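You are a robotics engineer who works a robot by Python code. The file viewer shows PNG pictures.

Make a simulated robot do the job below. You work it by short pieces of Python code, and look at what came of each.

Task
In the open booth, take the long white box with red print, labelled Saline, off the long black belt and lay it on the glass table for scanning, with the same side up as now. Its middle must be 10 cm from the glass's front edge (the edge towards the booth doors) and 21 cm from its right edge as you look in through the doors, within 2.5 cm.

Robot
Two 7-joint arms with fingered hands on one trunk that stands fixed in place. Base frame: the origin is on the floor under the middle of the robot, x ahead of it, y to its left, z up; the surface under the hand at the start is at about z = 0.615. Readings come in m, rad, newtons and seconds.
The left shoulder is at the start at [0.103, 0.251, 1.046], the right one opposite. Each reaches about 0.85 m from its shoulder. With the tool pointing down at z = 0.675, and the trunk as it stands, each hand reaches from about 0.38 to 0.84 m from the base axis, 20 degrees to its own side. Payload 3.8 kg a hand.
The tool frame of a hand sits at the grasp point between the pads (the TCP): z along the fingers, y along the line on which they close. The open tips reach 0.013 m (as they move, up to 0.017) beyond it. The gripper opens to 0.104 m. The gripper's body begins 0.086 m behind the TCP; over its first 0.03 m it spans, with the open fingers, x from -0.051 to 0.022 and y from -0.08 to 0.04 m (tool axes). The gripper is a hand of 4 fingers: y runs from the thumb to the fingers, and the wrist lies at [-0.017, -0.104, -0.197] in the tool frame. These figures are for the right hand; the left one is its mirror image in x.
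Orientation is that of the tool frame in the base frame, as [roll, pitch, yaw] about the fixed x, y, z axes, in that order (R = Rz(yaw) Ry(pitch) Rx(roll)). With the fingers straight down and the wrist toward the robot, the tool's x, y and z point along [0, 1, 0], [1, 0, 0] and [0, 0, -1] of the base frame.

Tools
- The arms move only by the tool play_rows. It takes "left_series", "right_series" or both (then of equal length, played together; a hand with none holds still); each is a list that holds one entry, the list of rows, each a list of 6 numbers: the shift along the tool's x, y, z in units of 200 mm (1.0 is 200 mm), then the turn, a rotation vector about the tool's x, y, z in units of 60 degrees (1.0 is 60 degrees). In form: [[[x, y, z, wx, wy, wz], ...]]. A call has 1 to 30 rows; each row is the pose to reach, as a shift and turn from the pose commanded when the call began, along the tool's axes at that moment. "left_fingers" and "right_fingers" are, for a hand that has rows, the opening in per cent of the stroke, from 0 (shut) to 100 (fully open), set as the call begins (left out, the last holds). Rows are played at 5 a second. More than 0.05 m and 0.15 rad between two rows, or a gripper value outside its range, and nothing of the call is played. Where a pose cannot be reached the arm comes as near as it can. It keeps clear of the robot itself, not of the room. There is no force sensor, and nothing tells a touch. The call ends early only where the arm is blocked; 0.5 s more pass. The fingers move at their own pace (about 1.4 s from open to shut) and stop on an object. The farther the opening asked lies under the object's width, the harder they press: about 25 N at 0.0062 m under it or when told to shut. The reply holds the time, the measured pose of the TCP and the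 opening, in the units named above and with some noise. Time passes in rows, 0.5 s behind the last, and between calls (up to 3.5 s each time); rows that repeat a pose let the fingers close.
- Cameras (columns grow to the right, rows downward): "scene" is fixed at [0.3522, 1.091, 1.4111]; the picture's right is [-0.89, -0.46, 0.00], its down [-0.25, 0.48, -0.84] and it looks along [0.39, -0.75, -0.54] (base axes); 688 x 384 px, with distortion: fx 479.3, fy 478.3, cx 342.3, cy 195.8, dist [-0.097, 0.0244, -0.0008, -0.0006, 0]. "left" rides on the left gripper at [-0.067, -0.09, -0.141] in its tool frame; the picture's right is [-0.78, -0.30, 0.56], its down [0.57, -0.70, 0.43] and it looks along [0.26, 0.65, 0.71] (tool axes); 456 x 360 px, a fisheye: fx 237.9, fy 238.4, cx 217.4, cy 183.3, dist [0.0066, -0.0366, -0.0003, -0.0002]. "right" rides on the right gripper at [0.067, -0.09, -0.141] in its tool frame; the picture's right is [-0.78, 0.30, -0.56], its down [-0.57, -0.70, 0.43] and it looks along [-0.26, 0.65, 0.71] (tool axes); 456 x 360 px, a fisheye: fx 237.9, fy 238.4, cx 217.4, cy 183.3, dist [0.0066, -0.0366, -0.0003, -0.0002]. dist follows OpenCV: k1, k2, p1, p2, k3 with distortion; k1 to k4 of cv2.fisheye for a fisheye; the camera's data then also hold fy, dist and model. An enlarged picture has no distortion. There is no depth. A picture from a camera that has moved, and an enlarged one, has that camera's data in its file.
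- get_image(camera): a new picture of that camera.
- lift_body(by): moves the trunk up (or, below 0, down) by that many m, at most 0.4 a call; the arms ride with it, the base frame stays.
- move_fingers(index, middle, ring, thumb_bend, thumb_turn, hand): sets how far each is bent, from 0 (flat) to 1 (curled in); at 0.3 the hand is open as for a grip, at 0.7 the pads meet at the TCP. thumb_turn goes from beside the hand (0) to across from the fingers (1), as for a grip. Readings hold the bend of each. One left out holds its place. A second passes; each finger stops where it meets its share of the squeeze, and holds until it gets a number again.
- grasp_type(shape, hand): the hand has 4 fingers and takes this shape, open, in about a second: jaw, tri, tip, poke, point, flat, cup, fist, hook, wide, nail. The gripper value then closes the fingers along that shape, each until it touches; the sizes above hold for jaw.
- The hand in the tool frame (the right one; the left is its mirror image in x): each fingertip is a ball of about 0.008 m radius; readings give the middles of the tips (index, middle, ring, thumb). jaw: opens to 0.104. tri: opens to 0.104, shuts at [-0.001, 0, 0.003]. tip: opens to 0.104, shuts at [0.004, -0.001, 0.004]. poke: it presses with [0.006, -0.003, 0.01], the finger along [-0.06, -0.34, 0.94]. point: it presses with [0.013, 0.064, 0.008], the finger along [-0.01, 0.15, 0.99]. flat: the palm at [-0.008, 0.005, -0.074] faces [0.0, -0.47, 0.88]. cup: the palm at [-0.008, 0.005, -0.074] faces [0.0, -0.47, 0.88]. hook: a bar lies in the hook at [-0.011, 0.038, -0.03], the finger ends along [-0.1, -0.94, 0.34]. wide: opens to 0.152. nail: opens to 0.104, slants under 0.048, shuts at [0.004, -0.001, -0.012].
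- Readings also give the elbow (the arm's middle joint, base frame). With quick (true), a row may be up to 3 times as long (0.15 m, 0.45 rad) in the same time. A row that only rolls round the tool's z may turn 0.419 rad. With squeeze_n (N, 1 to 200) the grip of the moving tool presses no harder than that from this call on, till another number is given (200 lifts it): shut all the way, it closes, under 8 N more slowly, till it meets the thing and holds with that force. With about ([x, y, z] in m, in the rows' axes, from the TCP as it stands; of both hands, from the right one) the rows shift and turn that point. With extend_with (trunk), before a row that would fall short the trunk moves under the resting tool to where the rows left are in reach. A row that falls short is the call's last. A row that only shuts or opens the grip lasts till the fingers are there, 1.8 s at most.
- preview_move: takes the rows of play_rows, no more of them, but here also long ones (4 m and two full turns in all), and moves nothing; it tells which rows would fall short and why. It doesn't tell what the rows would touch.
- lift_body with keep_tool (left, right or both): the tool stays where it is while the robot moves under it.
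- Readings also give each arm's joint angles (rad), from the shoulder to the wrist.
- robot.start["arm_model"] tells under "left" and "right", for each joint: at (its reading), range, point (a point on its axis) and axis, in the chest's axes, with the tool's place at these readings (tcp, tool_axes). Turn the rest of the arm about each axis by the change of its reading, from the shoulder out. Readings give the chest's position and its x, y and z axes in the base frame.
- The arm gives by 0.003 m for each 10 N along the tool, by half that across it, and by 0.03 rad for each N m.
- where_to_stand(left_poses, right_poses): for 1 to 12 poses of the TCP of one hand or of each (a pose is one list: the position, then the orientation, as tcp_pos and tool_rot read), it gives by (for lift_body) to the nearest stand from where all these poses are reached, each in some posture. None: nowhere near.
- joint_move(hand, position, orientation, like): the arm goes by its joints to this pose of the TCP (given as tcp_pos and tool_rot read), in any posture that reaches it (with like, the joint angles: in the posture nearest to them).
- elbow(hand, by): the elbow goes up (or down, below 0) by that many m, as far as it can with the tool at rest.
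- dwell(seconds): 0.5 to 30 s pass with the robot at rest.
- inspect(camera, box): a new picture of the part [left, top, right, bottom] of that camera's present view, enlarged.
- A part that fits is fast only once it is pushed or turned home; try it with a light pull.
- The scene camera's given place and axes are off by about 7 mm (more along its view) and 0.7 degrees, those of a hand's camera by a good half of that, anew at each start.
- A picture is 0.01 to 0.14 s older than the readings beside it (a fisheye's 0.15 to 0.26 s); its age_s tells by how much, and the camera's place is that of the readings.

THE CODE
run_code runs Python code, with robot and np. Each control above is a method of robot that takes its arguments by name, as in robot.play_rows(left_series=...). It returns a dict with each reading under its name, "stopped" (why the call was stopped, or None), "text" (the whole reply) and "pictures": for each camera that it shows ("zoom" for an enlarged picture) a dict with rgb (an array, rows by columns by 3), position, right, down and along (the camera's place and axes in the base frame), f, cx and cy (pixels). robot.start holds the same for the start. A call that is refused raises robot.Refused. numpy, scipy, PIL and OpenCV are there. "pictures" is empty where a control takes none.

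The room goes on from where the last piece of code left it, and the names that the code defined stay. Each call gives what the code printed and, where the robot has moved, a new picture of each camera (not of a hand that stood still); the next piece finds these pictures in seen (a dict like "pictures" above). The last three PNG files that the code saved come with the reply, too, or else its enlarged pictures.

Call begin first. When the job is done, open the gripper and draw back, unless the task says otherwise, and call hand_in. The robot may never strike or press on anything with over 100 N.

Request:
begin()

```text
The code runs in /workdir/runs/start0.
clock: 0.0
left_tcp_pos: [0.3656, 0.4735, 1.0494]
left_tool_rot: [-3.14, 0.002, 1.572]
left_finger_gap: 0.1036
left_shape: jaw
left_bend: [0.3, 0.3, 0.3, 0.3, 0.98]
left_fingertips: [[-0.0122, 0.0584, 0.0025], [0.0111, 0.0609, 0.0039], [0.0349, 0.0601, 0.0007], [0.0001, -0.0594, 0.0007]]
left_joint angles: [-0.007, 1.365, 1.216, 2.149, 1.639, -1.915, 0.408]
left_elbow: [0.1029, 0.5717, 1.0076]
right_tcp_pos: [0.6131, 0.0085, 1.0388]
right_tool_rot: [-3.141, 0.002, 1.572]
right_finger_gap: 0.1038
right_shape: jaw
right_bend: [0.3, 0.3, 0.3, 0.3, 0.98]
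right_fingertips: [[0.012, 0.0586, 0.0029], [-0.0103, 0.0596, 0.0037], [-0.0354, 0.0587, 0.0003], [0.0001, -0.0603, 0.0]]
right_joint angles: [2.246, 0.19, -1.574, 1.431, -1.758, 1.504, -1.892]
right_elbow: [0.3948, -0.2828, 1.1859]
trunk travel left (down, up): [-0.2, 0.556]
chest position: [0.0885, 0.001, 1.0486]
chest axes: [[0.974, 0.0, -0.2268], [-0.0004, 1.0, -0.0015], [0.2268, 0.0016, 0.9739]]
at 0 s; pictures: scene, right, left
```

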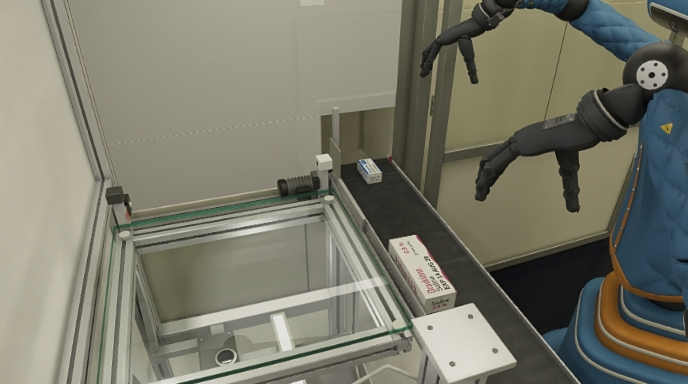

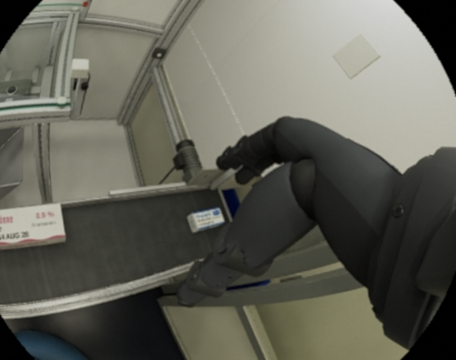

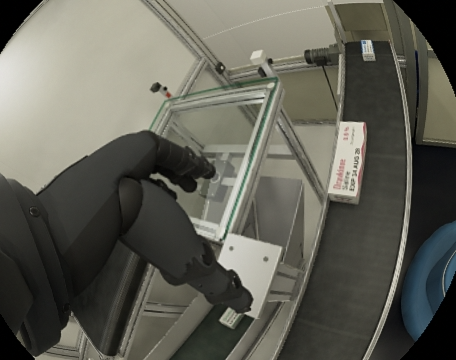

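```python
import numpy as np, cv2
from PIL import Image
print(robot.start.keys())
for k,p in robot.start['pictures'].items():
    print(k,{a:(b if a!='rgb' else b.shape) for a,b in p.items()})
print(robot.start['arm_model'])
for k,p in robot.start['pictures'].items():
    im=Image.fromarray(p['rgb']); im=im.resize((im.width*2,im.height*2),Image.LANCZOS); im.save(f'{k}0.png')
```

```text
dict_keys(['stopped', 'text', 'clock', 'left_tcp_pos', 'left_tool_rot', 'left_finger_gap', 'left_shape', 'left_bend', 'left_fingertips', 'left_joint angles', 'left_elbow', 'right_tcp_pos', 'right_tool_rot', 'right_finger_gap', 'right_shape', 'right_bend', 'right_fingertips', 'right_joint angles', 'right_elbow', 'trunk travel left (down, up)', 'chest position', 'chest axes', 'pictures', 'arm_model'])
scene {'position': array([0.3522, 1.091 , 1.4111]), 'right': array([-0.8874, -0.461 ,  0.    ]), 'down': array([-0.2502,  0.4816, -0.8399]), 'along': array([ 0.3872, -0.7454, -0.5427]), 'f': 479.3, 'cx': 342.3, 'cy': 195.8, 'fy': 478.3, 'dist': array([-0.097 ,  0.0244, -0.0008, -0.0006,  0.    ]), 'model': 'radial', 'age_s': 0.104, 'rgb': (384, 688, 3)}
right {'position': array([0.5255, 0.0746, 1.1811]), 'right': array([ 0.2975, -0.7761,  0.556 ]), 'down': array([-0.701 , -0.5728, -0.4247]), 'along': array([ 0.6481, -0.2635, -0.7144]), 'f': 237.9, 'cx': 217.4, 'cy': 183.3, 'fy': 238.4, 'dist': array([ 0.0066, -0.0366, -0.0003, -0.0002]), 'model': 'fisheye', 'age_s': 0.193, 'rgb': (360, 456, 3)}
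left {'position': array([0.275 , 0.4061, 1.1907]), 'right': array([-0.2962, -0.7758, -0.5571]), 'down': array([-0.7024,  0.5722, -0.4234]), 'along': array([ 0.6473,  0.2658, -0.7145]), 'f': 237.9, 'cx': 217.4, 'cy': 183.3, 'fy': 238.4, 'dist': array([ 0.0066, -0.0366, -0.0003, -0.0002]), 'model': 'fisheye', 'age_s': 0.173, 'rgb': (360, 456, 3)}
{'left': {'at': [-0.00663, 1.36572, 1.21597, 2.14867, 1.63869, -1.91393, 0.40753], 'range': [[-1.15192, 2.96706], [-0.40143, 2.56563], [-2.56563, 2.56563], [0.03491, 2.51327], [-2.86234, 2.86234], [-2.00713, 2.00713], [-3.00197, 3.00197]], 'point': [[0.0158, 0.18, 0.0005], [0.0157, 0.2491, 0.0006], [0.0156, 0.3438, -0.0189], [0.0258, 0.5704, -0.0374], [0.0594, 0.5619, 0.0561], [0.1188, 0.4858, 0.2339], [0.1611, 0.4859, 0.1988]], 'axis': [[0.0003, -1.0, -0.0015], [1.0, 0.0003, -0.0029], [0.0009, -0.9793, 0.2023], [0.9367, -0.07, -0.343], [-0.2937, 0.376, -0.8789], [-0.2536, -0.9171, -0.3076], [-0.7691, -0.0017, 0.6391]], 'slides': [False, False, False, False, False, False, False], 'tcp': [0.2656, 0.4695, 0.0666], 'tool_axes': [[0.0003, 1.0, 0.003], [0.9733, -0.0009, 0.2296], [0.2296, 0.0028, -0.9733]]}, 'right': {'at': [2.24554, 0.18989, -1.57394, 1.43204, -1.75842, 1.50378, -1.89246], 'range': [[-1.15192, 2.96706], [-0.40143, 2.56563], [-2.56563, 2.56563], [0.03491, 2.51327], [-2.86234, 2.86234], [-2.00713, 2.00713], [-3.00197, 3.00197]], 'point': [[0.0159, -0.1832, 0.0], [0.0159, -0.2522, -0.0001], [0.0899, -0.2706, 0.0595], [0.2668, -0.2843, 0.202], [0.3127, -0.2038, 0.2388], [0.3639, -0.0123, 0.2796], [0.4062, -0.0122, 0.2444]], 'axis': [[0.0003, -1.0, -0.0015], [0.6277, 0.0014, -0.7785], [0.7645, -0.1895, 0.6161], [-0.6272, 0.0017, 0.7789], [0.253, 0.9462, 0.2017], [-0.6067, 0.3175, -0.7287], [0.7688, 0.0014, -0.6395]], 'slides':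 [False, False, False, False, False, False, False], 'tcp': [0.5106, 0.0049, 0.1122], 'tool_axes': [[-0.0002, 1.0, 0.002], [0.9734, -0.0003, 0.2291], [0.2291, 0.002, -0.9734]]}}
at 0 s; pictures: scene0.png, right0.png, left0.png
```

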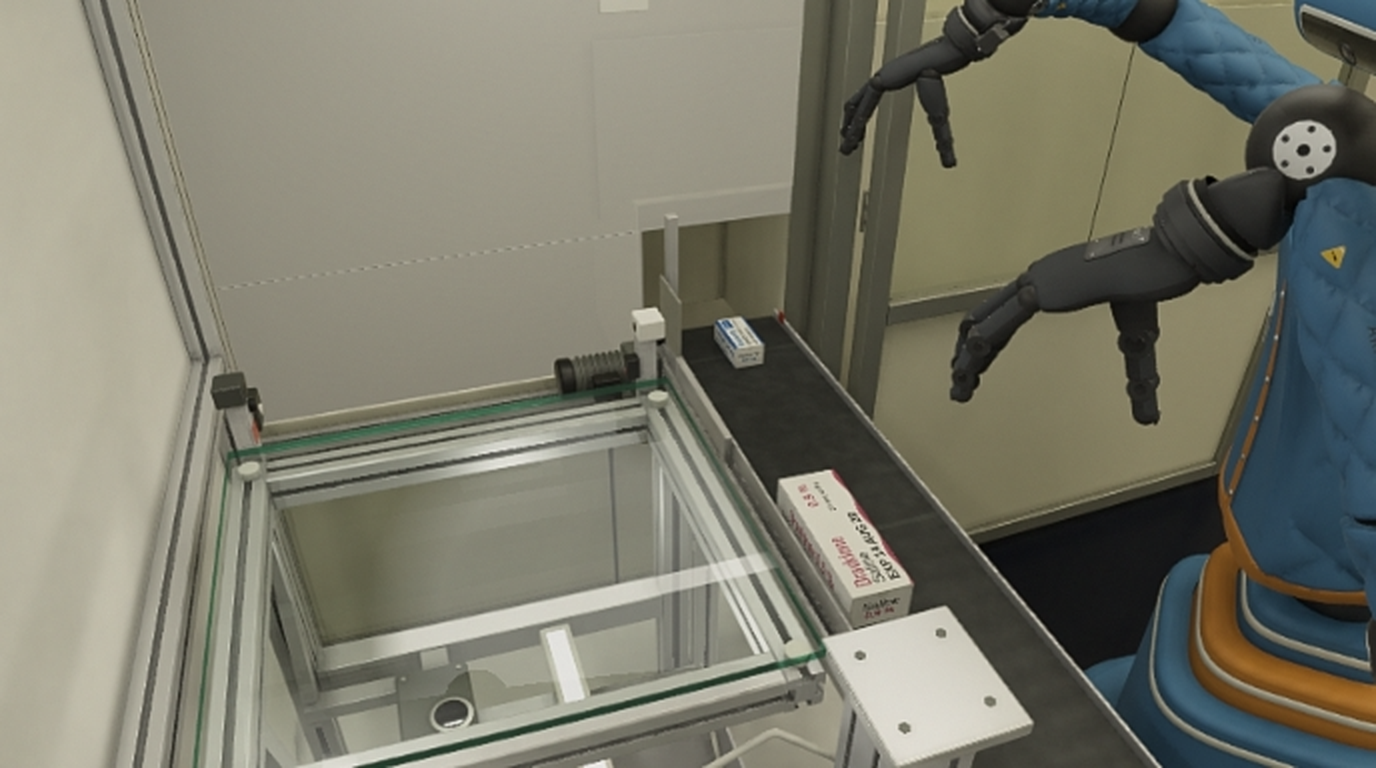

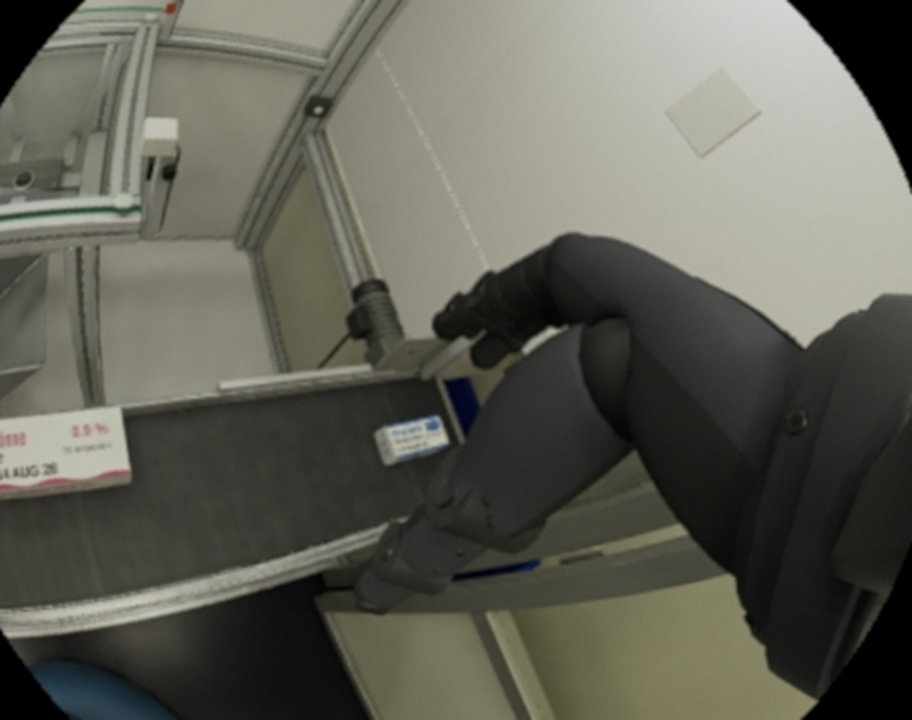

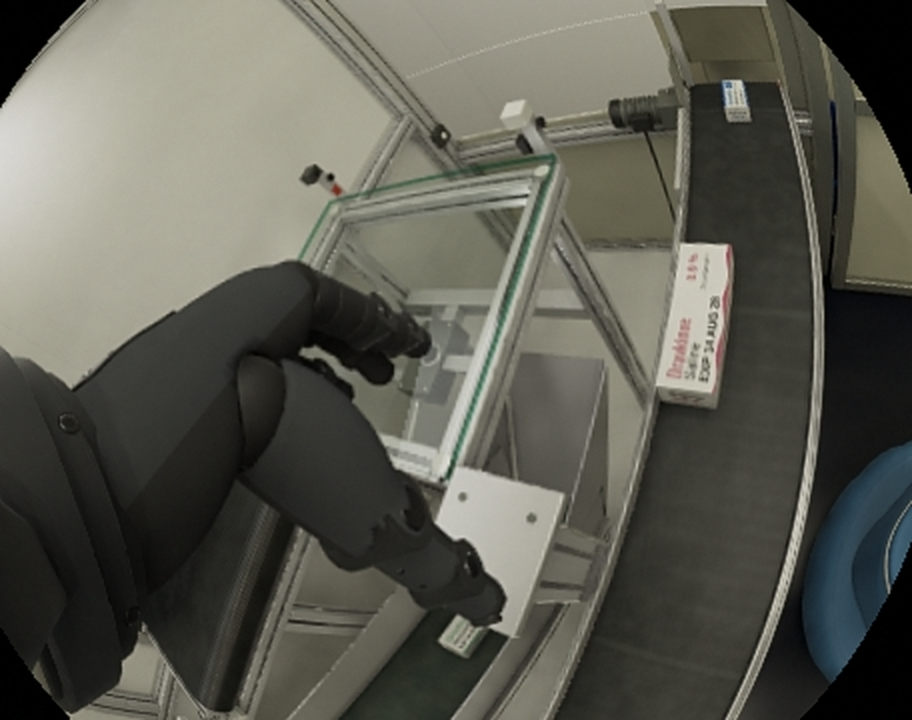

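```python
from scipy.spatial.transform import Rotation as Rot
def Rc(p): return np.array([p['right'],p['down'],p['along']]).T
def ray(p,u,v):
    K=np.array([[p['f'],0,p['cx']],[0,p.get('fy',p['f']),p['cy']],[0,0,1]])
    pt=np.array([[[u,v]]],float)
    m=p.get('model',None)
    if m=='fisheye':
        x=(u-p['cx'])/p['f']; y=(v-p['cy'])/p.get('fy',p['f']); td=np.hypot(x,y); t=td; k=p['dist']
        for _ in range(20):
            t2=t*t
            g=t*(1+k[0]*t2+k[1]*t2**2+k[2]*t2**3+k[3]*t2**4)-td
            dg=1+3*k[0]*t2+5*k[1]*t2**2+7*k[2]*t2**3+9*k[3]*t2**4
            t-=g/dg
        d=np.array([np.sin(t)*x/max(td,1e-9),np.sin(t)*y/max(td,1e-9),np.cos(t)])
    else:
        dist=np.array(p.get('dist',np.zeros(5)),float) if p.get('dist',None) is not None else np.zeros(5)
        q=cv2.undistortPointsIter(pt,K,dist,None,None,(3,50,1e-9))[0,0]
        d=np.array([q[0],q[1],1.])
    d=Rc(p)@d
    return np.array(p['position']),d/np.linalg.norm(d)
def proj(p,X):
    X=np.atleast_2d(np.array(X,float))
    c=(X-p['position'])@np.linalg.inv(Rc(p)).T
    fy=p.get('fy',p['f'])
    if p.get('model',None)=='fisheye':
        r=np.hypot(c[:,0],c[:,1]); t=np.arctan2(r,c[:,2]); k=p['dist']; t2=t*t
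        td=t*(1+k[0]*t2+k[1]*t2**2+k[2]*t2**3+k[3]*t2**4)
        return np.stack([p['cx']+p['f']*td*c[:,0]/r,p['cy']+fy*td*c[:,1]/r],1)
    K=np.array([[p['f'],0,p['cx']],[0,fy,p['cy']],[0,0,1]])
    dist=np.array(p['dist'],float) if p.get('dist',None) is not None else np.zeros(5)
    return cv2.projectPoints(c,np.zeros(3),np.zeros(3),K,dist)[0][:,0]
def onz(p,u,v,z):
    o,d=ray(p,u,v); return o+d*(z-o[2])/d[2]
def tri(obs):
    A=np.zeros((3,3));b=np.zeros(3); rs=[]
    for p,u,v in obs:
        o,d=ray(p,u,v); M=np.eye(3)-np.outer(d,d); A+=M;b+=M@o; rs.append((o,M))
    X=np.linalg.solve(A,b)
    return X,[round(float(np.linalg.norm(M@(X-o))),4) for o,M in rs]
np.set_printoptions(precision=4,suppress=True)
S0,R0,L0=[robot.start['pictures'][k] for k in ('scene','right','left')]
Z={}
def zoom(name,cam,box):
    r=robot.inspect(camera=cam,box=box); p=r['pictures']['zoom']; Z[name]=p
    Image.fromarray(p['rgb']).save(name+'.png')
    print(name,{a:(b if a!='rgb' else b.shape) for a,b in p.items()})
    return p
zoom('s_box','scene',[360,210,490,340])
zoom('l_box','left',[300,105,400,215])
zoom('s_glassR','scene',[280,140,400,240])
```

```text
s_box {'position': array([0.3522, 1.091 , 1.4111]), 'right': array([-0.8874, -0.461 ,  0.    ]), 'down': array([-0.2502,  0.4816, -0.8399]), 'along': array([ 0.3872, -0.7454, -0.5427]), 'f': 1376.3, 'cx': 102.3, 'cy': -41.0, 'age_s': 0.104, 'rgb': (382, 688, 3)}
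l_box {'position': array([0.275 , 0.4061, 1.1907]), 'right': array([-0.2962, -0.7758, -0.5571]), 'down': array([-0.7024,  0.5722, -0.4234]), 'along': array([ 0.6473,  0.2658, -0.7145]), 'f': 673.3, 'cx': -244.5, 'cy': 320.1, 'age_s': 0.173, 'rgb': (456, 456, 3)}
s_glassR {'position': array([0.3522, 1.091 , 1.4111]), 'right': array([-0.8874, -0.461 ,  0.    ]), 'down': array([-0.2502,  0.4816, -0.8399]), 'along': array([ 0.3872, -0.7454, -0.5427]), 'f': 1823.2, 'cx': 352.7, 'cy': 213.2, 'age_s': 0.104, 'rgb': (382, 688, 3)}
at 0 s; pictures: s_box.png, l_box.png, s_glassR.png
```

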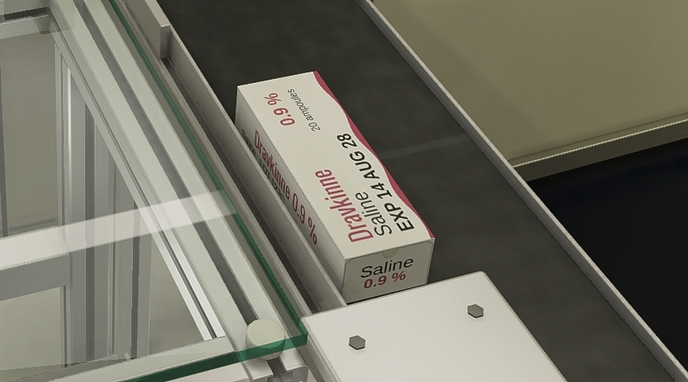

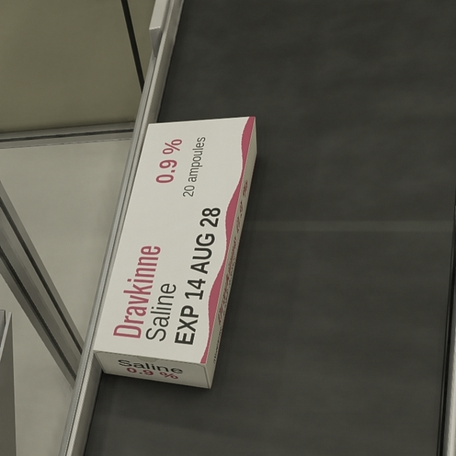

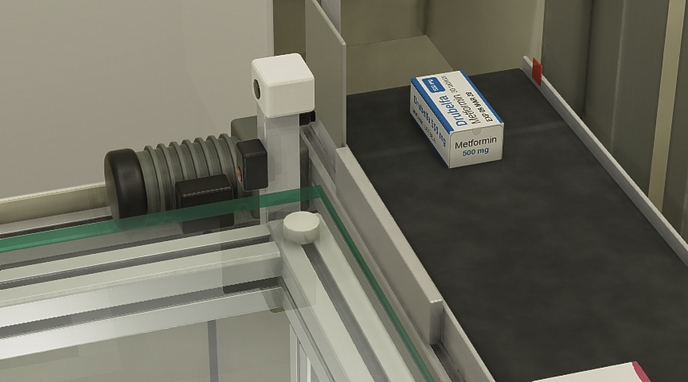

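```python
sb,lb=Z['s_box'],Z['l_box']
pairs={'farR':((237,86),(148,123)),'nearR':((317,71),(256,116)),'nearL':((434,238),(206,363)),'farL':((345,258),(95,350)),'nearLbot':((427,285),(211,388))}
for k,(a,b) in pairs.items(): print(k,tri([(sb,*a),(lb,*b)]))
zoom('r_box','right',[0,170,90,260])
zoom('r_glass','right',[0,0,130,130])
zoom('l_glassR','left',[220,35,310,125])
```

```text
farR (array([0.6792, 0.1967, 0.6604]), [0.0085, 0.0085])
nearR (array([0.624 , 0.1448, 0.661 ]), [0.0088, 0.0088])
nearL (array([0.4732, 0.3019, 0.6657]), [0.0074, 0.0074])
farL (array([0.526 , 0.3521, 0.6639]), [0.008, 0.008])
nearLbot (array([0.4723, 0.3025, 0.6173]), [0.007, 0.007])
r_box {'position': array([0.5255, 0.0746, 1.1811]), 'right': array([ 0.2975, -0.7761,  0.556 ]), 'down': array([-0.701 , -0.5728, -0.4247]), 'along': array([ 0.6481, -0.2635, -0.7144]), 'f': 523.3, 'cx': 767.1, 'cy': 114.4, 'age_s': 0.193, 'rgb': (456, 456, 3)}
r_glass {'position': array([0.5255, 0.0746, 1.1811]), 'right': array([ 0.2975, -0.7761,  0.556 ]), 'down': array([-0.701 , -0.5728, -0.4247]), 'along': array([ 0.6481, -0.2635, -0.7144]), 'f': 239.3, 'cx': 512.9, 'cy': 512.9, 'age_s': 0.193, 'rgb': (456, 456, 3)}
l_glassR {'position': array([0.275 , 0.4061, 1.1907]), 'right': array([-0.2962, -0.7758, -0.5571]), 'down': array([-0.7024,  0.5722, -0.4234]), 'along': array([ 0.6473,  0.2658, -0.7145]), 'f': 870.7, 'cx': 12.3, 'cy': 673.0, 'age_s': 0.173, 'rgb': (456, 456, 3)}
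at 0 s; pictures: r_box.png, r_glass.png, l_glassR.png
```

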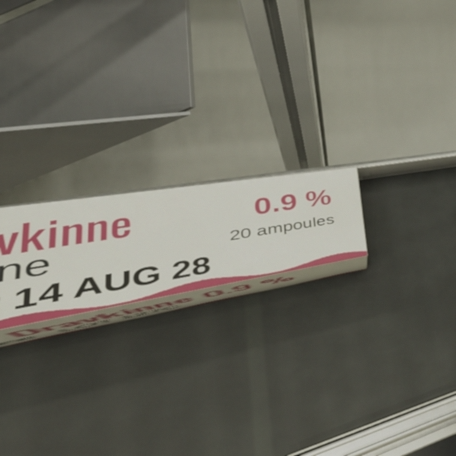

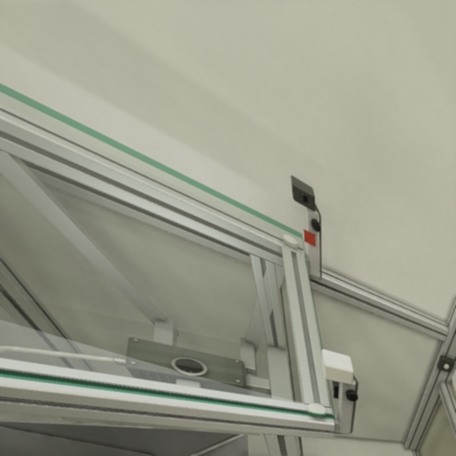

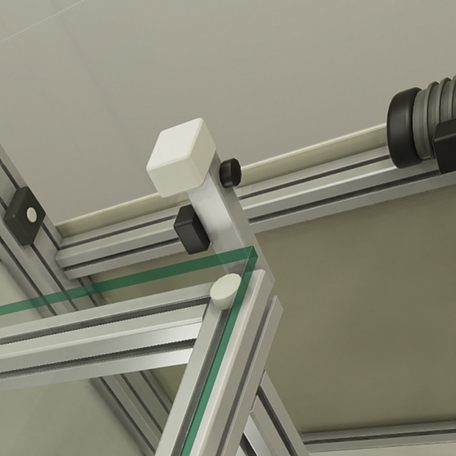

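```python
zoom('s_gFR','scene',[295,170,365,210])
zoom('s_gFL','scene',[375,305,445,345])
zoom('s_gBR','scene',[90,205,160,245])
```

```text
s_gFR {'position': array([0.3522, 1.091 , 1.4111]), 'right': array([-0.8874, -0.461 ,  0.    ]), 'down': array([-0.2502,  0.4816, -0.8399]), 'along': array([ 0.3872, -0.7454, -0.5427]), 'f': 4565.9, 'cx': 461.5, 'cy': 246.7, 'age_s': 0.104, 'rgb': (382, 688, 3)}
s_gFL {'position': array([0.3522, 1.091 , 1.4111]), 'right': array([-0.8874, -0.461 ,  0.    ]), 'down': array([-0.2502,  0.4816, -0.8399]), 'along': array([ 0.3872, -0.7454, -0.5427]), 'f': 4393.9, 'cx': -284.6, 'cy': -1009.2, 'age_s': 0.104, 'rgb': (382, 688, 3)}
s_gBR {'position': array([0.3522, 1.091 , 1.4111]), 'right': array([-0.8874, -0.461 ,  0.    ]), 'down': array([-0.2502,  0.4816, -0.8399]), 'along': array([ 0.3872, -0.7454, -0.5427]), 'f': 4431.0, 'cx': 2395.7, 'cy': -87.2, 'age_s': 0.104, 'rgb': (382, 688, 3)}
at 0 s; pictures: s_gFR.png, s_gFL.png, s_gBR.png
```

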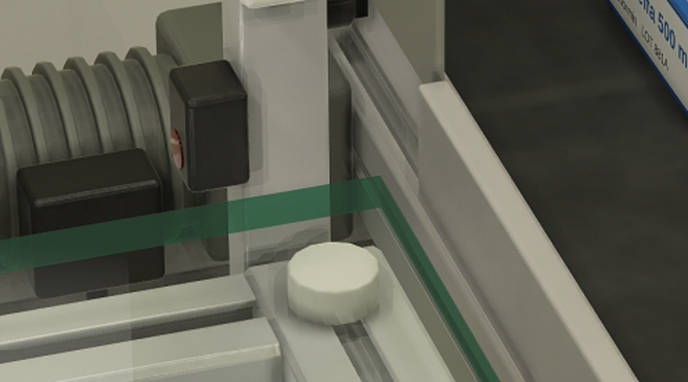

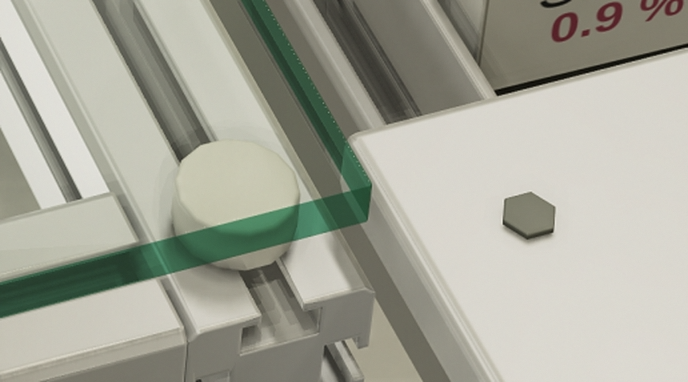

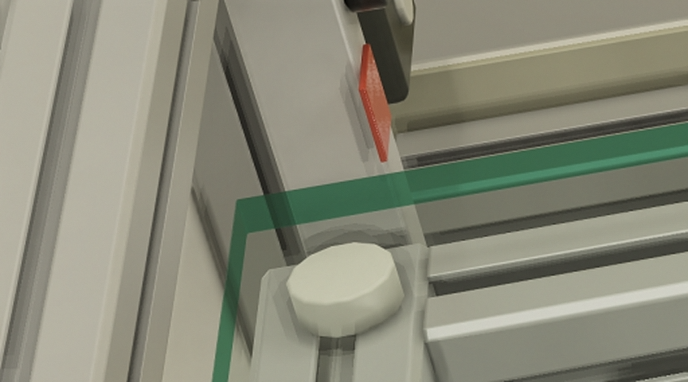

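```python
zoom('l_gFL','left',[190,205,260,275])
zoom('l_gBR','left',[135,70,205,140])
zoom('r_gFR','right',[35,65,105,135])
```

```text
l_gFL {'position': array([0.275 , 0.4061, 1.1907]), 'right': array([-0.2962, -0.7758, -0.5571]), 'down': array([-0.7024,  0.5722, -0.4234]), 'along': array([ 0.6473,  0.2658, -0.7145]), 'f': 1432.7, 'cx': 178.5, 'cy': -131.2, 'age_s': 0.173, 'rgb': (456, 456, 3)}
l_gBR {'position': array([0.275 , 0.4061, 1.1907]), 'right': array([-0.2962, -0.7758, -0.5571]), 'down': array([-0.7024,  0.5722, -0.4234]), 'along': array([ 0.6473,  0.2658, -0.7145]), 'f': 1280.5, 'cx': 513.6, 'cy': 691.4, 'age_s': 0.173, 'rgb': (456, 456, 3)}
r_gFR {'position': array([0.5255, 0.0746, 1.1811]), 'right': array([ 0.2975, -0.7761,  0.556 ]), 'down': array([-0.701 , -0.5728, -0.4247]), 'along': array([ 0.6481, -0.2635, -0.7144]), 'f': 740.6, 'cx': 840.8, 'cy': 582.5, 'age_s': 0.193, 'rgb': (456, 456, 3)}
at 0 s; pictures: l_gFL.png, l_gBR.png, r_gFR.png
```

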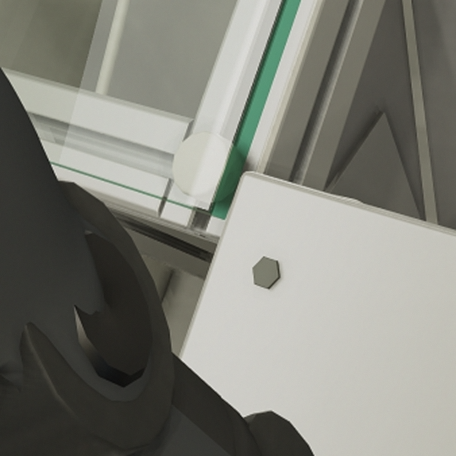

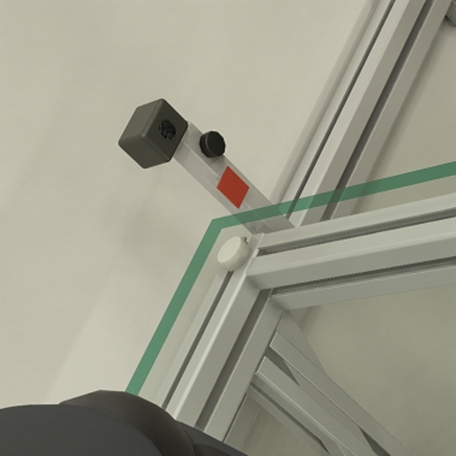

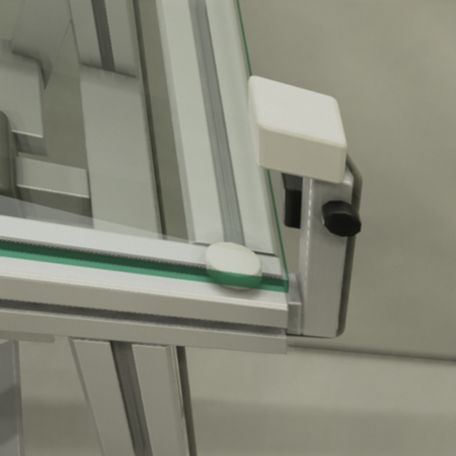

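```python
OBS={
'gFR':[('s_gFR',381,176),('l_glassR',254,246),('r_gFR',288,280)],
'gFL':[('s_gFL',372,184),('l_gFL',211,215)],
'gBR':[('s_gBR',237,199),('l_gBR',213,219)],
'padFR':[('s_gFR',333,266),('l_glassR',224,289),('r_gFR',233,260)],
'padFL':[('s_gFL',237,187),('l_gFL',201,163)],
'padBR':[('s_gBR',342,273),('l_gBR',231,252),('r_glass',292,240)],
'bolt1':[('s_gFL',529,213),('l_gFL',265,272)],
'farR':[('s_box',237,86),('l_box',148,123),('r_box',358,168)],
'nearR':[('s_box',317,71),('l_box',256,116),('r_box',367,252)],
'nearL':[('s_box',434,238),('l_box',206,363)],
'farL':[('s_box',345,258),('l_box',95,350)],
'nearLb':[('s_box',427,285),('l_box',211,388)],
}
for k,o in OBS.items():
    print(k,tri([(Z[n],u,v) for n,u,v in o]))
    if len(o)==3: print('   l,r',tri([(Z[n],u,v) for n,u,v in o[1:]]),' s,r',tri([(Z[n],u,v) for n,u,v in o[::2]]))
```

```text
gFR (array([0.7914, 0.2773, 0.8252]), [0.0086, 0.0082, 0.0021])
   l,r (array([0.7891, 0.2783, 0.8213]), [0.004, 0.004])  s,r (array([0.7926, 0.278 , 0.8302]), [0.0045, 0.0045])
gFL (array([0.4882, 0.5757, 0.8264]), [0.0057, 0.0057])
gBR (array([1.1373, 0.6126, 0.8199]), [0.0067, 0.0067])
padFR (array([0.7898, 0.3047, 0.8152]), [0.009, 0.0082, 0.0016])
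   l,r (array([0.7888, 0.3063, 0.8097]), [0.0035, 0.0035])  s,r (array([0.791 , 0.3045, 0.8201]), [0.0047, 0.0047])
padFL (array([0.5119, 0.5778, 0.8156]), [0.0054, 0.0054])
padBR (array([1.1014, 0.6151, 0.814 ]), [0.0071, 0.0091, 0.0033])
   l,r (array([1.0969, 0.6142, 0.8124]), [0.0058, 0.0058])  s,r (array([1.1014, 0.616 , 0.8194]), [0.0028, 0.0028])
bolt1 (array([0.4632, 0.5666, 0.8238]), [0.0051, 0.0051])
farR (array([0.677 , 0.1984, 0.6624]), [0.0094, 0.0077, 0.0019])
   l,r (array([0.6759, 0.1992, 0.6538]), [0.0018, 0.0018])  s,r (array([0.6789, 0.198 , 0.6677]), [0.0052, 0.0052])
nearR (array([0.6227, 0.1477, 0.664 ]), [0.0087, 0.009, 0.0011])
   l,r (array([0.622 , 0.1479, 0.6539]), [0.0037, 0.0037])  s,r (array([0.6254, 0.1483, 0.6705]), [0.0035, 0.0035])
nearL (array([0.4732, 0.3019, 0.6657]), [0.0074, 0.0074])
farL (array([0.526 , 0.3521, 0.6639]), [0.008, 0.008])
nearLb (array([0.4723, 0.3025, 0.6173]), [0.007, 0.007])
at 0 s; pictures: none, as the robot has not moved
```

```python
th=np.radians(44.6)
U=np.array([np.cos(th),np.sin(th),0]);V=np.array([-np.sin(th),np.cos(th),0]);W=np.array([0,0,1.])
def uv(X): X=np.array(X); return np.array([X@U,X@V,X[2]])
def xyz(u,v,z): return u*U+v*V+z*W
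for k,o in OBS.items(): print(k,uv(tri([(Z[n],u,v) for n,u,v in o])[0]))
print('metformin',uv(onz(S0,370,168,0.65)))
print('belt end',uv(onz(S0,388,158,0.615)),uv(onz(S0,341,165,0.615)))
print('belt near edge',uv(onz(S0,490,275,0.625)),uv(onz(S0,570,375,0.625)))
print('plate',[uv(onz(S0,a/2,b/2,0.822)) for a,b in [(824,638),(946,606),(1031,722),(898,765)]])
print('white sensor',uv(tri([(Z['s_glassR'],282,67),(Z['l_glassR'],176,143)])[0]))
for k in ['left_tcp_pos','right_tcp_pos','left_elbow','right_elbow']: print(k,uv(robot.start[k]))
def Rdown(yaw): # yaw = direction of tool y in base
    y=np.array([np.cos(yaw),np.sin(yaw),0]);z=np.array([0,0,-1.]);x=np.cross(y,z)
    return np.array([x,y,z]).T
def rpy(R): return Rot.from_matrix(R).as_euler('xyz').tolist()
Rg=Rdown(th); print(rpy(Rg))
poses=[list(xyz(0.584,-0.226,z))+rpy(Rg) for z in (0.645,0.8,0.95)]+[list(xyz(0.858,-0.148,z))+rpy(Rg) for z in (0.85,0.95)]
print(robot.where_to_stand(left_poses=poses)['text'])
```

```text
gFR [ 0.7582 -0.3583  0.8252]
gFL [0.7518 0.0671 0.8264]
gBR [ 1.24   -0.3624  0.8199]
padFR [ 0.7763 -0.3376  0.8152]
padFL [0.7701 0.052  0.8156]
padBR [ 1.2161 -0.3354  0.814 ]
bolt1 [0.7276 0.0782 0.8238]
farR [ 0.6213 -0.3341  0.6624]
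nearR [ 0.5471 -0.3321  0.664 ]
nearL [ 0.549  -0.1173  0.6657]
farL [ 0.6218 -0.1186  0.6639]
nearLb [ 0.5487 -0.1162  0.6173]
metformin [ 0.5356 -0.7276  0.65  ]
belt end [ 0.4291 -0.8337  0.615 ] [ 0.6007 -0.8339  0.615 ]
belt near edge [ 0.4199 -0.1876  0.625 ] [0.4232 0.1175 0.625 ]
plate [array([0.7487, 0.0461, 0.822 ]), array([0.635 , 0.0449, 0.822 ]), array([0.6346, 0.1723, 0.822 ]), array([0.7475, 0.1744, 0.822 ])]
white sensor [ 0.7799 -0.3713  0.9014]
left_tcp_pos [0.5928 0.0804 1.0494]
right_tcp_pos [ 0.4425 -0.4244  1.0388]
left_elbow [0.4747 0.3348 1.0076]
right_elbow [ 0.0825 -0.4786  1.1859]
[3.141592653589793, 0.0, 2.349213173184368]
by: -0.1
at 0 s; pictures: scene
```

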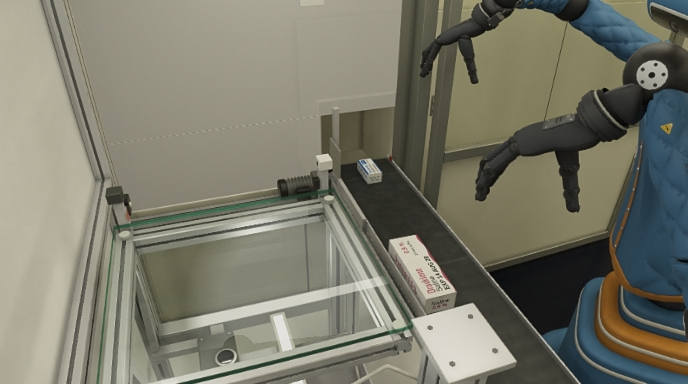

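```python
last=dict(robot.start)
def upd(r):
    for k,v in r.items():
        if k not in('pictures','text'): last[k]=v
    return r
def pose(h): return np.array(last[h+'_tcp_pos']),Rot.from_euler('xyz',last[h+'_tool_rot']).as_matrix()
CMD={'left':pose('left'),'right':pose('right')}
def mkrows(h,wps,step=0.03,astep=0.1,hold=0):
    p0,R0_=CMD[h]; rows=[]; pa,Ra=p0,R0_
    for pb,Rb in wps:
        pb=np.array(pb); rv=Rot.from_matrix(Ra.T@Rb).as_rotvec()
        n=max(1,int(np.ceil(np.linalg.norm(pb-pa)/step)),int(np.ceil(np.linalg.norm(rv)/astep)))
        for i in range(1,n+1):
            s=i/n; p=pa+s*(pb-pa); R=Ra@Rot.from_rotvec(s*rv).as_matrix()
            rows.append([float(a) for a in list(R0_.T@(p-p0)/0.2)+list(Rot.from_matrix(R0_.T@R).as_rotvec()/np.radians(60))])
        pa,Ra=pb,Rb
    rows+= [rows[-1]]*hold
    return rows
def preview(h,wps,**k):
    r=robot.preview_move(**{h+'_series':[mkrows(h,wps,**k)]}); print(r['text']); return r
def status(h):
    p,R=pose(h); pc,Rc_=CMD[h]
    print(h,'uvz',uv(p),'err',uv(p-pc),'roterr',Rot.from_matrix(R@Rc_.T).as_rotvec(),'gap',last[h+'_finger_gap'],'elbow',uv(last[h+'_elbow']),'q',last[h+'_joint angles'],'chest',last['chest position'])
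def go(h,wps,step=0.03,astep=0.1,hold=0,fingers=None,**kw):
    rows=mkrows(h,wps,step,astep,hold)
    a={h+'_series':[rows]}
    if fingers is not None: a[h+'_fingers']=fingers
    r=upd(robot.play_rows(**a,**kw))
    CMD[h]=(np.array(wps[-1][0]),wps[-1][1])
    print('rows',len(rows),'stopped',r['stopped']); status(h)
    if r['stopped'] or np.linalg.norm(pose(h)[0]-CMD[h][0])>0.008:
        print(r['text'])
    return r
preview('right',[([0.50,-0.20,1.04],Rdown(0))])
preview('left',[(xyz(0.584,-0.226,1.0),Rg),(xyz(0.584,-0.226,0.645),Rg)],step=0.045)
r=go('right',[([0.50,-0.20,1.04],Rdown(0))])
print(r['text'])
```

```text
every row is in reach
right fingertips at the last pose, as now bent (base frame): [[0.559, -0.19, 1.039], [0.56, -0.213, 1.038], [0.559, -0.237, 1.042], [0.44, -0.201, 1.041]]
left hand would fall short: row 15, 16 (row 15: joint 1, 2 at its end (1 is at the shoulder); short by 0.019 m and 0.0 rad; another posture of the arm reaches the last pose; with extend_with the robot looks for a place from which the rows are in reach)
left fingertips at the last pose, as now bent (base frame): [[0.624, 0.281, 0.644], [0.609, 0.298, 0.643], [0.592, 0.315, 0.647], [0.531, 0.206, 0.646]]
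rows 8 stopped None
right uvz [ 0.2143 -0.4948  1.0421] err [-0.0013 -0.0013  0.0021] roterr [-0.002   0.0006  0.0012] gap 0.1037 elbow [-0.1343 -0.5538  1.1584] q [2.347, 0.913, -1.503, 2.135, -1.628, 1.595, -1.923] chest [0.0886, 0.0007, 1.0457]
clock: 2.9
left_tcp_pos: [0.3655, 0.473, 1.0493]
left_tool_rot: [-3.14, 0.002, 1.572]
left_finger_gap: 0.1036
left_shape: jaw
left_bend: [0.3, 0.3, 0.3, 0.3, 0.98]
left_fingertips: [[-0.0122, 0.0584, 0.0025], [0.0111, 0.0609, 0.0039], [0.0349, 0.0601, 0.0007], [0.0001, -0.0594, 0.0007]]
left_joint angles: [0.0, 1.372, 1.222, 2.142, 1.646, -1.92, 0.408]
left_elbow: [0.105, 0.5745, 1.005]
right_tcp_pos: [0.5, -0.2018, 1.0421]
right_tool_rot: [-3.141, 0.002, 1.572]
right_finger_gap: 0.1037
right_shape: jaw
right_bend: [0.3, 0.3, 0.3, 0.3, 0.98]
right_fingertips: [[0.012, 0.0586, 0.0029], [-0.0103, 0.0596, 0.0037], [-0.0354, 0.0606, 0.0005], [0.0001, -0.0603, 0.0]]
right_joint angles: [2.347, 0.913, -1.503, 2.135, -1.628, 1.595, -1.923]
right_elbow: [0.2932, -0.4886, 1.1584]
right joints allow a turn about the tool's z of: [4.887, -0.873]
trunk travel left (down, up): [-0.2, 0.556]
chest position: [0.0886, 0.0007, 1.0457]
chest axes: [[0.9731, -0.0002, -0.2304], [0.0001, 1.0, -0.0006], [0.2304, 0.0006, 0.9731]]
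at 3 s; pictures: scene, right
```

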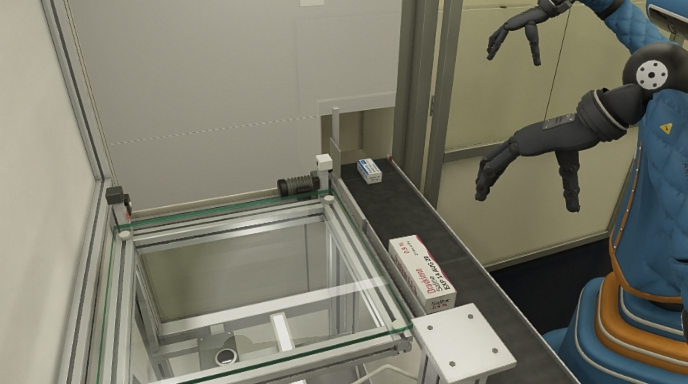

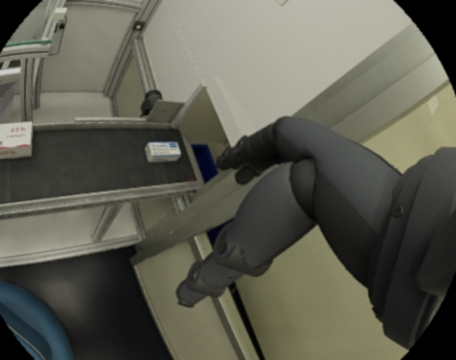

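```python
r=go('left',[(xyz(0.584,-0.226,1.02),Rg)])
L1=robot.get_image(camera='left')['pictures']['left']; Z['L1']=L1
def save(p,name,s=2):
    im=Image.fromarray(p['rgb']); im.resize((im.width*s,im.height*s),Image.LANCZOS).save(name+'.png')
save(L1,'L1')
```

```text
rows 11 stopped None
left uvz [ 0.5831 -0.2238  1.0227] err [-0.0009  0.0022  0.0027] roterr [0.0047 0.001  0.0008] gap 0.1036 elbow [0.5071 0.0924 1.2379] q [-0.511, 2.501, 1.044, 1.847, 1.562, -1.593, 1.799] chest [0.0879, -0.0021, 1.0503]
at 6 s; pictures: scene, left, L1.png
```

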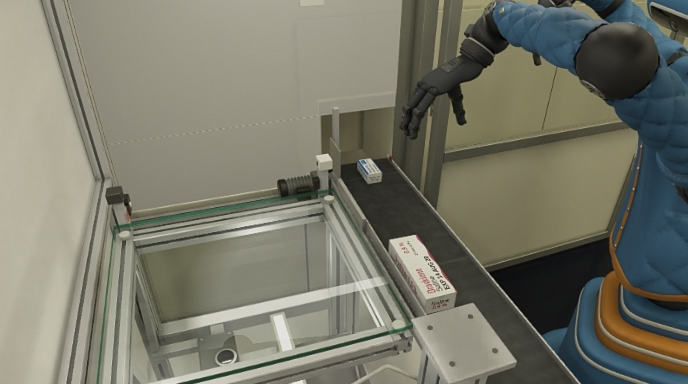

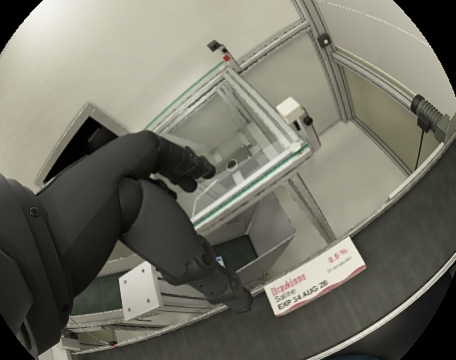

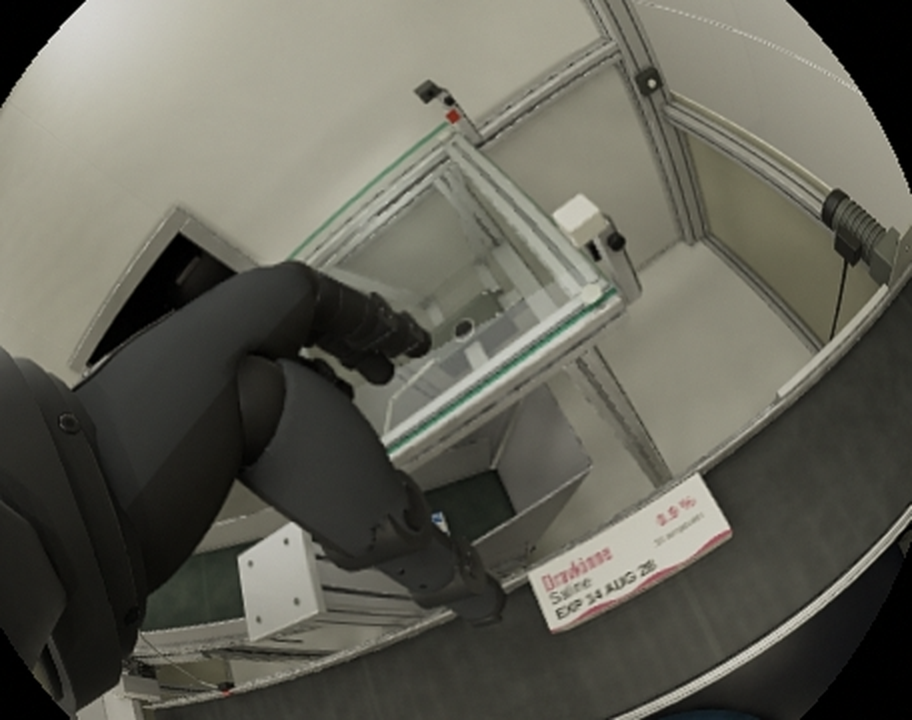

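```python
zoom('l1_box','left',[255,220,375,340])
zoom('l1_gFR','left',[265,90,335,160])
zoom('l1_gBR','left',[195,30,255,90])
```

```text
l1_box {'position': array([0.5564, 0.1388, 1.1609]), 'right': array([ 0.3357, -0.7571, -0.5605]), 'down': array([-0.9008, -0.0841, -0.426 ]), 'along': array([ 0.2753,  0.648 , -0.7102]), 'f': 538.3, 'cx': -86.8, 'cy': -83.4, 'age_s': 0.172, 'rgb': (456, 456, 3)}
l1_gFR {'position': array([0.5564, 0.1388, 1.1609]), 'right': array([ 0.3357, -0.7571, -0.5605]), 'down': array([-0.9008, -0.0841, -0.426 ]), 'along': array([ 0.2753,  0.648 , -0.7102]), 'f': 1228.0, 'cx': -249.7, 'cy': 568.1, 'age_s': 0.172, 'rgb': (456, 456, 3)}
l1_gBR {'position': array([0.5564, 0.1388, 1.1609]), 'right': array([ 0.3357, -0.7571, -0.5605]), 'down': array([-0.9008, -0.0841, -0.426 ]), 'along': array([ 0.2753,  0.648 , -0.7102]), 'f': 1307.5, 'cx': 177.6, 'cy': 995.2, 'age_s': 0.172, 'rgb': (456, 456, 3)}
at 6 s; pictures: l1_box.png, l1_gFR.png, l1_gBR.png
```

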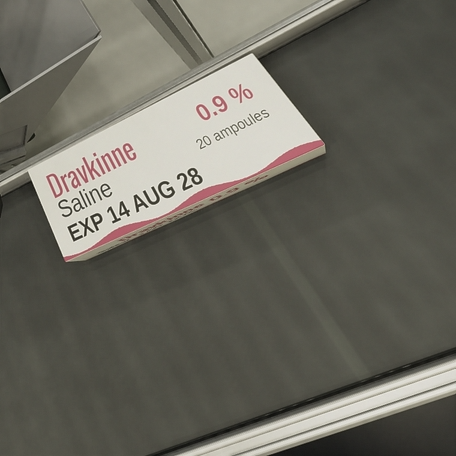

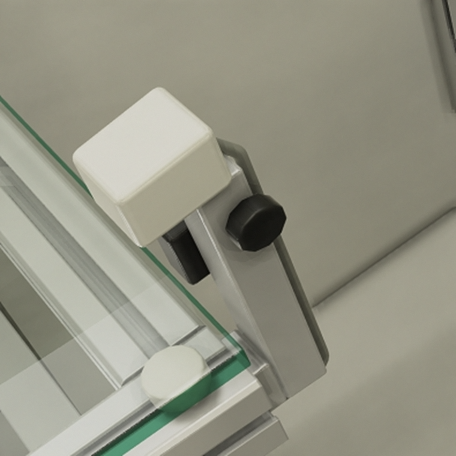

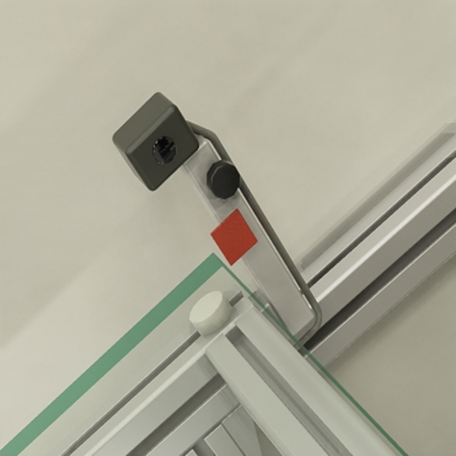

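```python
from scipy.optimize import least_squares
OBS['farR']+= [('l1_box',253,53)]
OBS['nearR']+=[('l1_box',325,142)]
OBS['nearL']+=[('l1_box',64,262)]
OBS['farL']+=[('l1_box',27,171)]
OBS['gFR']+=[('l1_gFR',244,350)]
OBS['padFR']+=[('l1_gFR',173,373)]
OBS['gBR']+=[('l1_gBR',213,252)]
OBS['padBR']+=[('l1_gBR',208,309)]
OBS['red']=[('l1_gBR',234,237),('l_gBR',233,187),('s_gBR',375,102),('r_glass',310,238)]
OBS['metf']=[]
del OBS['metf']
def camof(n): return {'s':'scene','S':'scene','l':'left','L':'left','r':'right','R':'right'}[n[0]]
CAL={k:np.zeros(6) for k in('scene','left','right')}
def corr(p,c,extra=None):
    R=Rc(p); q=dict(p)
    c=c if extra is None else c+extra
    q['position']=np.array(p['position'])+R@c[:3]
    R2=R@Rot.from_rotvec(c[3:]).as_matrix()
    q['right'],q['down'],q['along']=R2.T
    return q
def C(n): return corr(Z[n],CAL[camof(n)])
def bundle(verbose=True):
    names=list(OBS); cams=['scene','left','right']
    views=sorted({(camof(n),tuple(np.round(Z[n]['position'],2))) for o in OBS.values() for n,_,_ in o if camof(n)!='scene'})
    X0=np.array([tri([(Z[n],u,v) for n,u,v in OBS[k]])[0] for k in names])
    nv=len(views)
    def res(x,detail=False):
        cal={c:x[6*i:6*i+6] for i,c in enumerate(cams)}
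        ex=x[18:18+6*nv].reshape(-1,6); X=x[18+6*nv:].reshape(-1,3); out=[]
        for i,k in enumerate(names):
            for n,u,v in OBS[k]:
                c=camof(n); e=None if c=='scene' else ex[views.index((c,tuple(np.round(Z[n]['position'],2))))]
                q=corr(Z[n],cal[c],e); d=proj(q,X[i])[0]-[u,v]
                sg=max(1.2,Z[n]['f']*0.001)
                out+=list(d/sg)
                if detail and np.abs(d/sg).max()>1.5: print('  big',k,n,d)
        for c in cams:
            s=1 if c=='scene' else 0.6
            out+=list(cal[c][:3]/(0.006*s))+list(cal[c][3:]/(0.009*s))
        out+=list((ex/np.array([.0007]*3+[.0015]*3)).ravel())
        return np.array(out)
    s=least_squares(res,np.r_[np.zeros(18+6*nv),X0.ravel()],x_scale=0.01)
    res(s.x,True)
    for i,c in enumerate(cams): CAL[c]=s.x[6*i:6*i+6]
    P=dict(zip(names,s.x[18+6*nv:].reshape(-1,3)))
    if verbose:
        print('cost',s.cost,CAL)
        for k in names: print(k,uv(P[k]))
    return P
P=bundle()
preview('left',[(xyz(0.584,-0.226,0.645),Rg)],step=0.03)
```

```text
cost 13.432487238249044 {'scene': array([ 0.0049,  0.0008,  0.0046, -0.0085,  0.0068, -0.0015]), 'left': array([-0.0002, -0.0013, -0.0038, -0.0012, -0.0003, -0.0031]), 'right': array([-0.0035,  0.0022, -0.0008, -0.0052, -0.0023, -0.0022])}
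gFR [ 0.752  -0.3512  0.825 ]
gFL [0.7475 0.0722 0.8268]
gBR [ 1.2253 -0.3478  0.8242]
padFR [ 0.7701 -0.3313  0.814 ]
padFL [0.7656 0.0571 0.8164]
padBR [ 1.2054 -0.3281  0.8126]
bolt1 [0.7236 0.083  0.8241]
farR [ 0.6162 -0.3274  0.6619]
nearR [ 0.5426 -0.3265  0.6629]
nearL [ 0.5441 -0.1119  0.6645]
farL [ 0.617  -0.1127  0.6636]
nearLb [ 0.5438 -0.1117  0.6146]
red [ 1.195  -0.358   0.8368]
left hand would fall short: row 12, 13 (row 12: joint 1, 2 at its end (1 is at the shoulder); short by 0.03 m and 0.0 rad; another posture of the arm reaches the last pose; with extend_with the robot looks for a place from which the rows are in reach)
left fingertips at the last pose, as now bent (base frame): [[0.624, 0.281, 0.644], [0.609, 0.298, 0.643], [0.592, 0.315, 0.647], [0.531, 0.206, 0.646]]
at 6 s; pictures: scene
```

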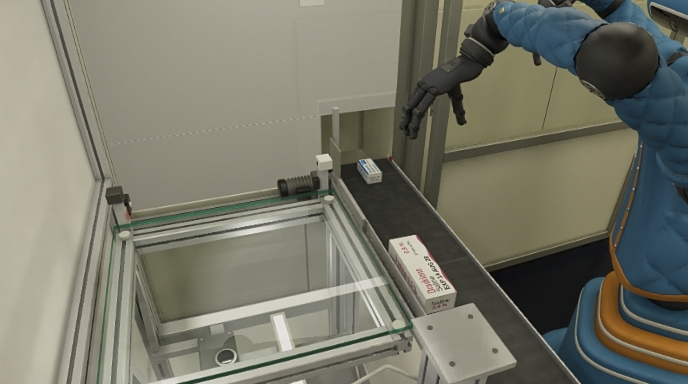

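```python
r=upd(robot.lift_body(by=-0.1)); print(r['text'])
for h in CMD: 
    p,R=pose(h); CMD[h]=(p,R); status(h)
preview('left',[(xyz(0.580,-0.22,0.9),Rg),(xyz(0.580,-0.22,0.645),Rg)],step=0.03)
preview('left',[(xyz(0.580,-0.22,0.95),Rg),(xyz(0.85,-0.14,0.95),Rg),(xyz(0.85,-0.14,0.85),Rg)],step=0.03)
```

```text
clock: 8.0
left_tcp_pos: [0.5714, 0.2471, 0.9244]
left_tool_rot: [3.136, -0.001, 2.347]
left_finger_gap: 0.1036
left_shape: jaw
left_bend: [0.3, 0.3, 0.3, 0.3, 0.98]
left_fingertips: [[-0.0122, 0.0584, 0.0025], [0.0111, 0.0609, 0.0039], [0.0349, 0.0601, 0.0007], [0.0001, -0.0594, 0.0007]]
left_joint angles: [-0.129, 2.555, 0.819, 2.005, 1.719, -1.447, 1.864]
left_elbow: [0.2929, 0.4107, 1.1835]
right_tcp_pos: [0.4996, -0.2028, 0.9434]
right_tool_rot: [3.139, -0.004, 1.57]
right_finger_gap: 0.1037
right_shape: jaw
right_bend: [0.3, 0.3, 0.3, 0.3, 0.98]
right_fingertips: [[0.012, 0.0586, 0.0029], [-0.0103, 0.0596, 0.0037], [-0.0354, 0.0606, 0.0005], [0.0001, -0.0603, 0.0]]
right_joint angles: [2.082, 0.867, -0.967, 2.278, -1.676, 1.929, -1.843]
right_elbow: [0.3654, -0.4809, 1.0005]
trunk travel left (down, up): [-0.1, 0.656]
chest position: [0.1329, 0.0004, 0.9472]
chest axes: [[0.9385, 0.0, -0.3453], [0.0, 1.0, 0.0001], [0.3453, -0.0001, 0.9385]]
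left uvz [ 0.5804 -0.2253  0.9244] err [0. 0. 0.] roterr [0. 0. 0.] gap 0.1036 elbow [0.4969 0.0868 1.1835] q [-0.129, 2.555, 0.819, 2.005, 1.719, -1.447, 1.864] chest [0.1329, 0.0004, 0.9472]
right uvz [ 0.2133 -0.4952  0.9434] err [0. 0. 0.] roterr [0. 0. 0.] gap 0.1037 elbow [-0.0775 -0.599   1.0005] q [2.082, 0.867, -0.967, 2.278, -1.676, 1.929, -1.843] chest [0.1329, 0.0004, 0.9472]
every row is in reach
left fingertips at the last pose, as now bent (base frame): [[0.619, 0.283, 0.64], [0.604, 0.3, 0.639], [0.587, 0.317, 0.643], [0.526, 0.208, 0.642]]
every row is in reach
left fingertips at the last pose, as now bent (base frame): [[0.755, 0.53, 0.844], [0.74, 0.547, 0.843], [0.723, 0.564, 0.847], [0.662, 0.455, 0.846]]
at 8 s; pictures: scene, right, left
```

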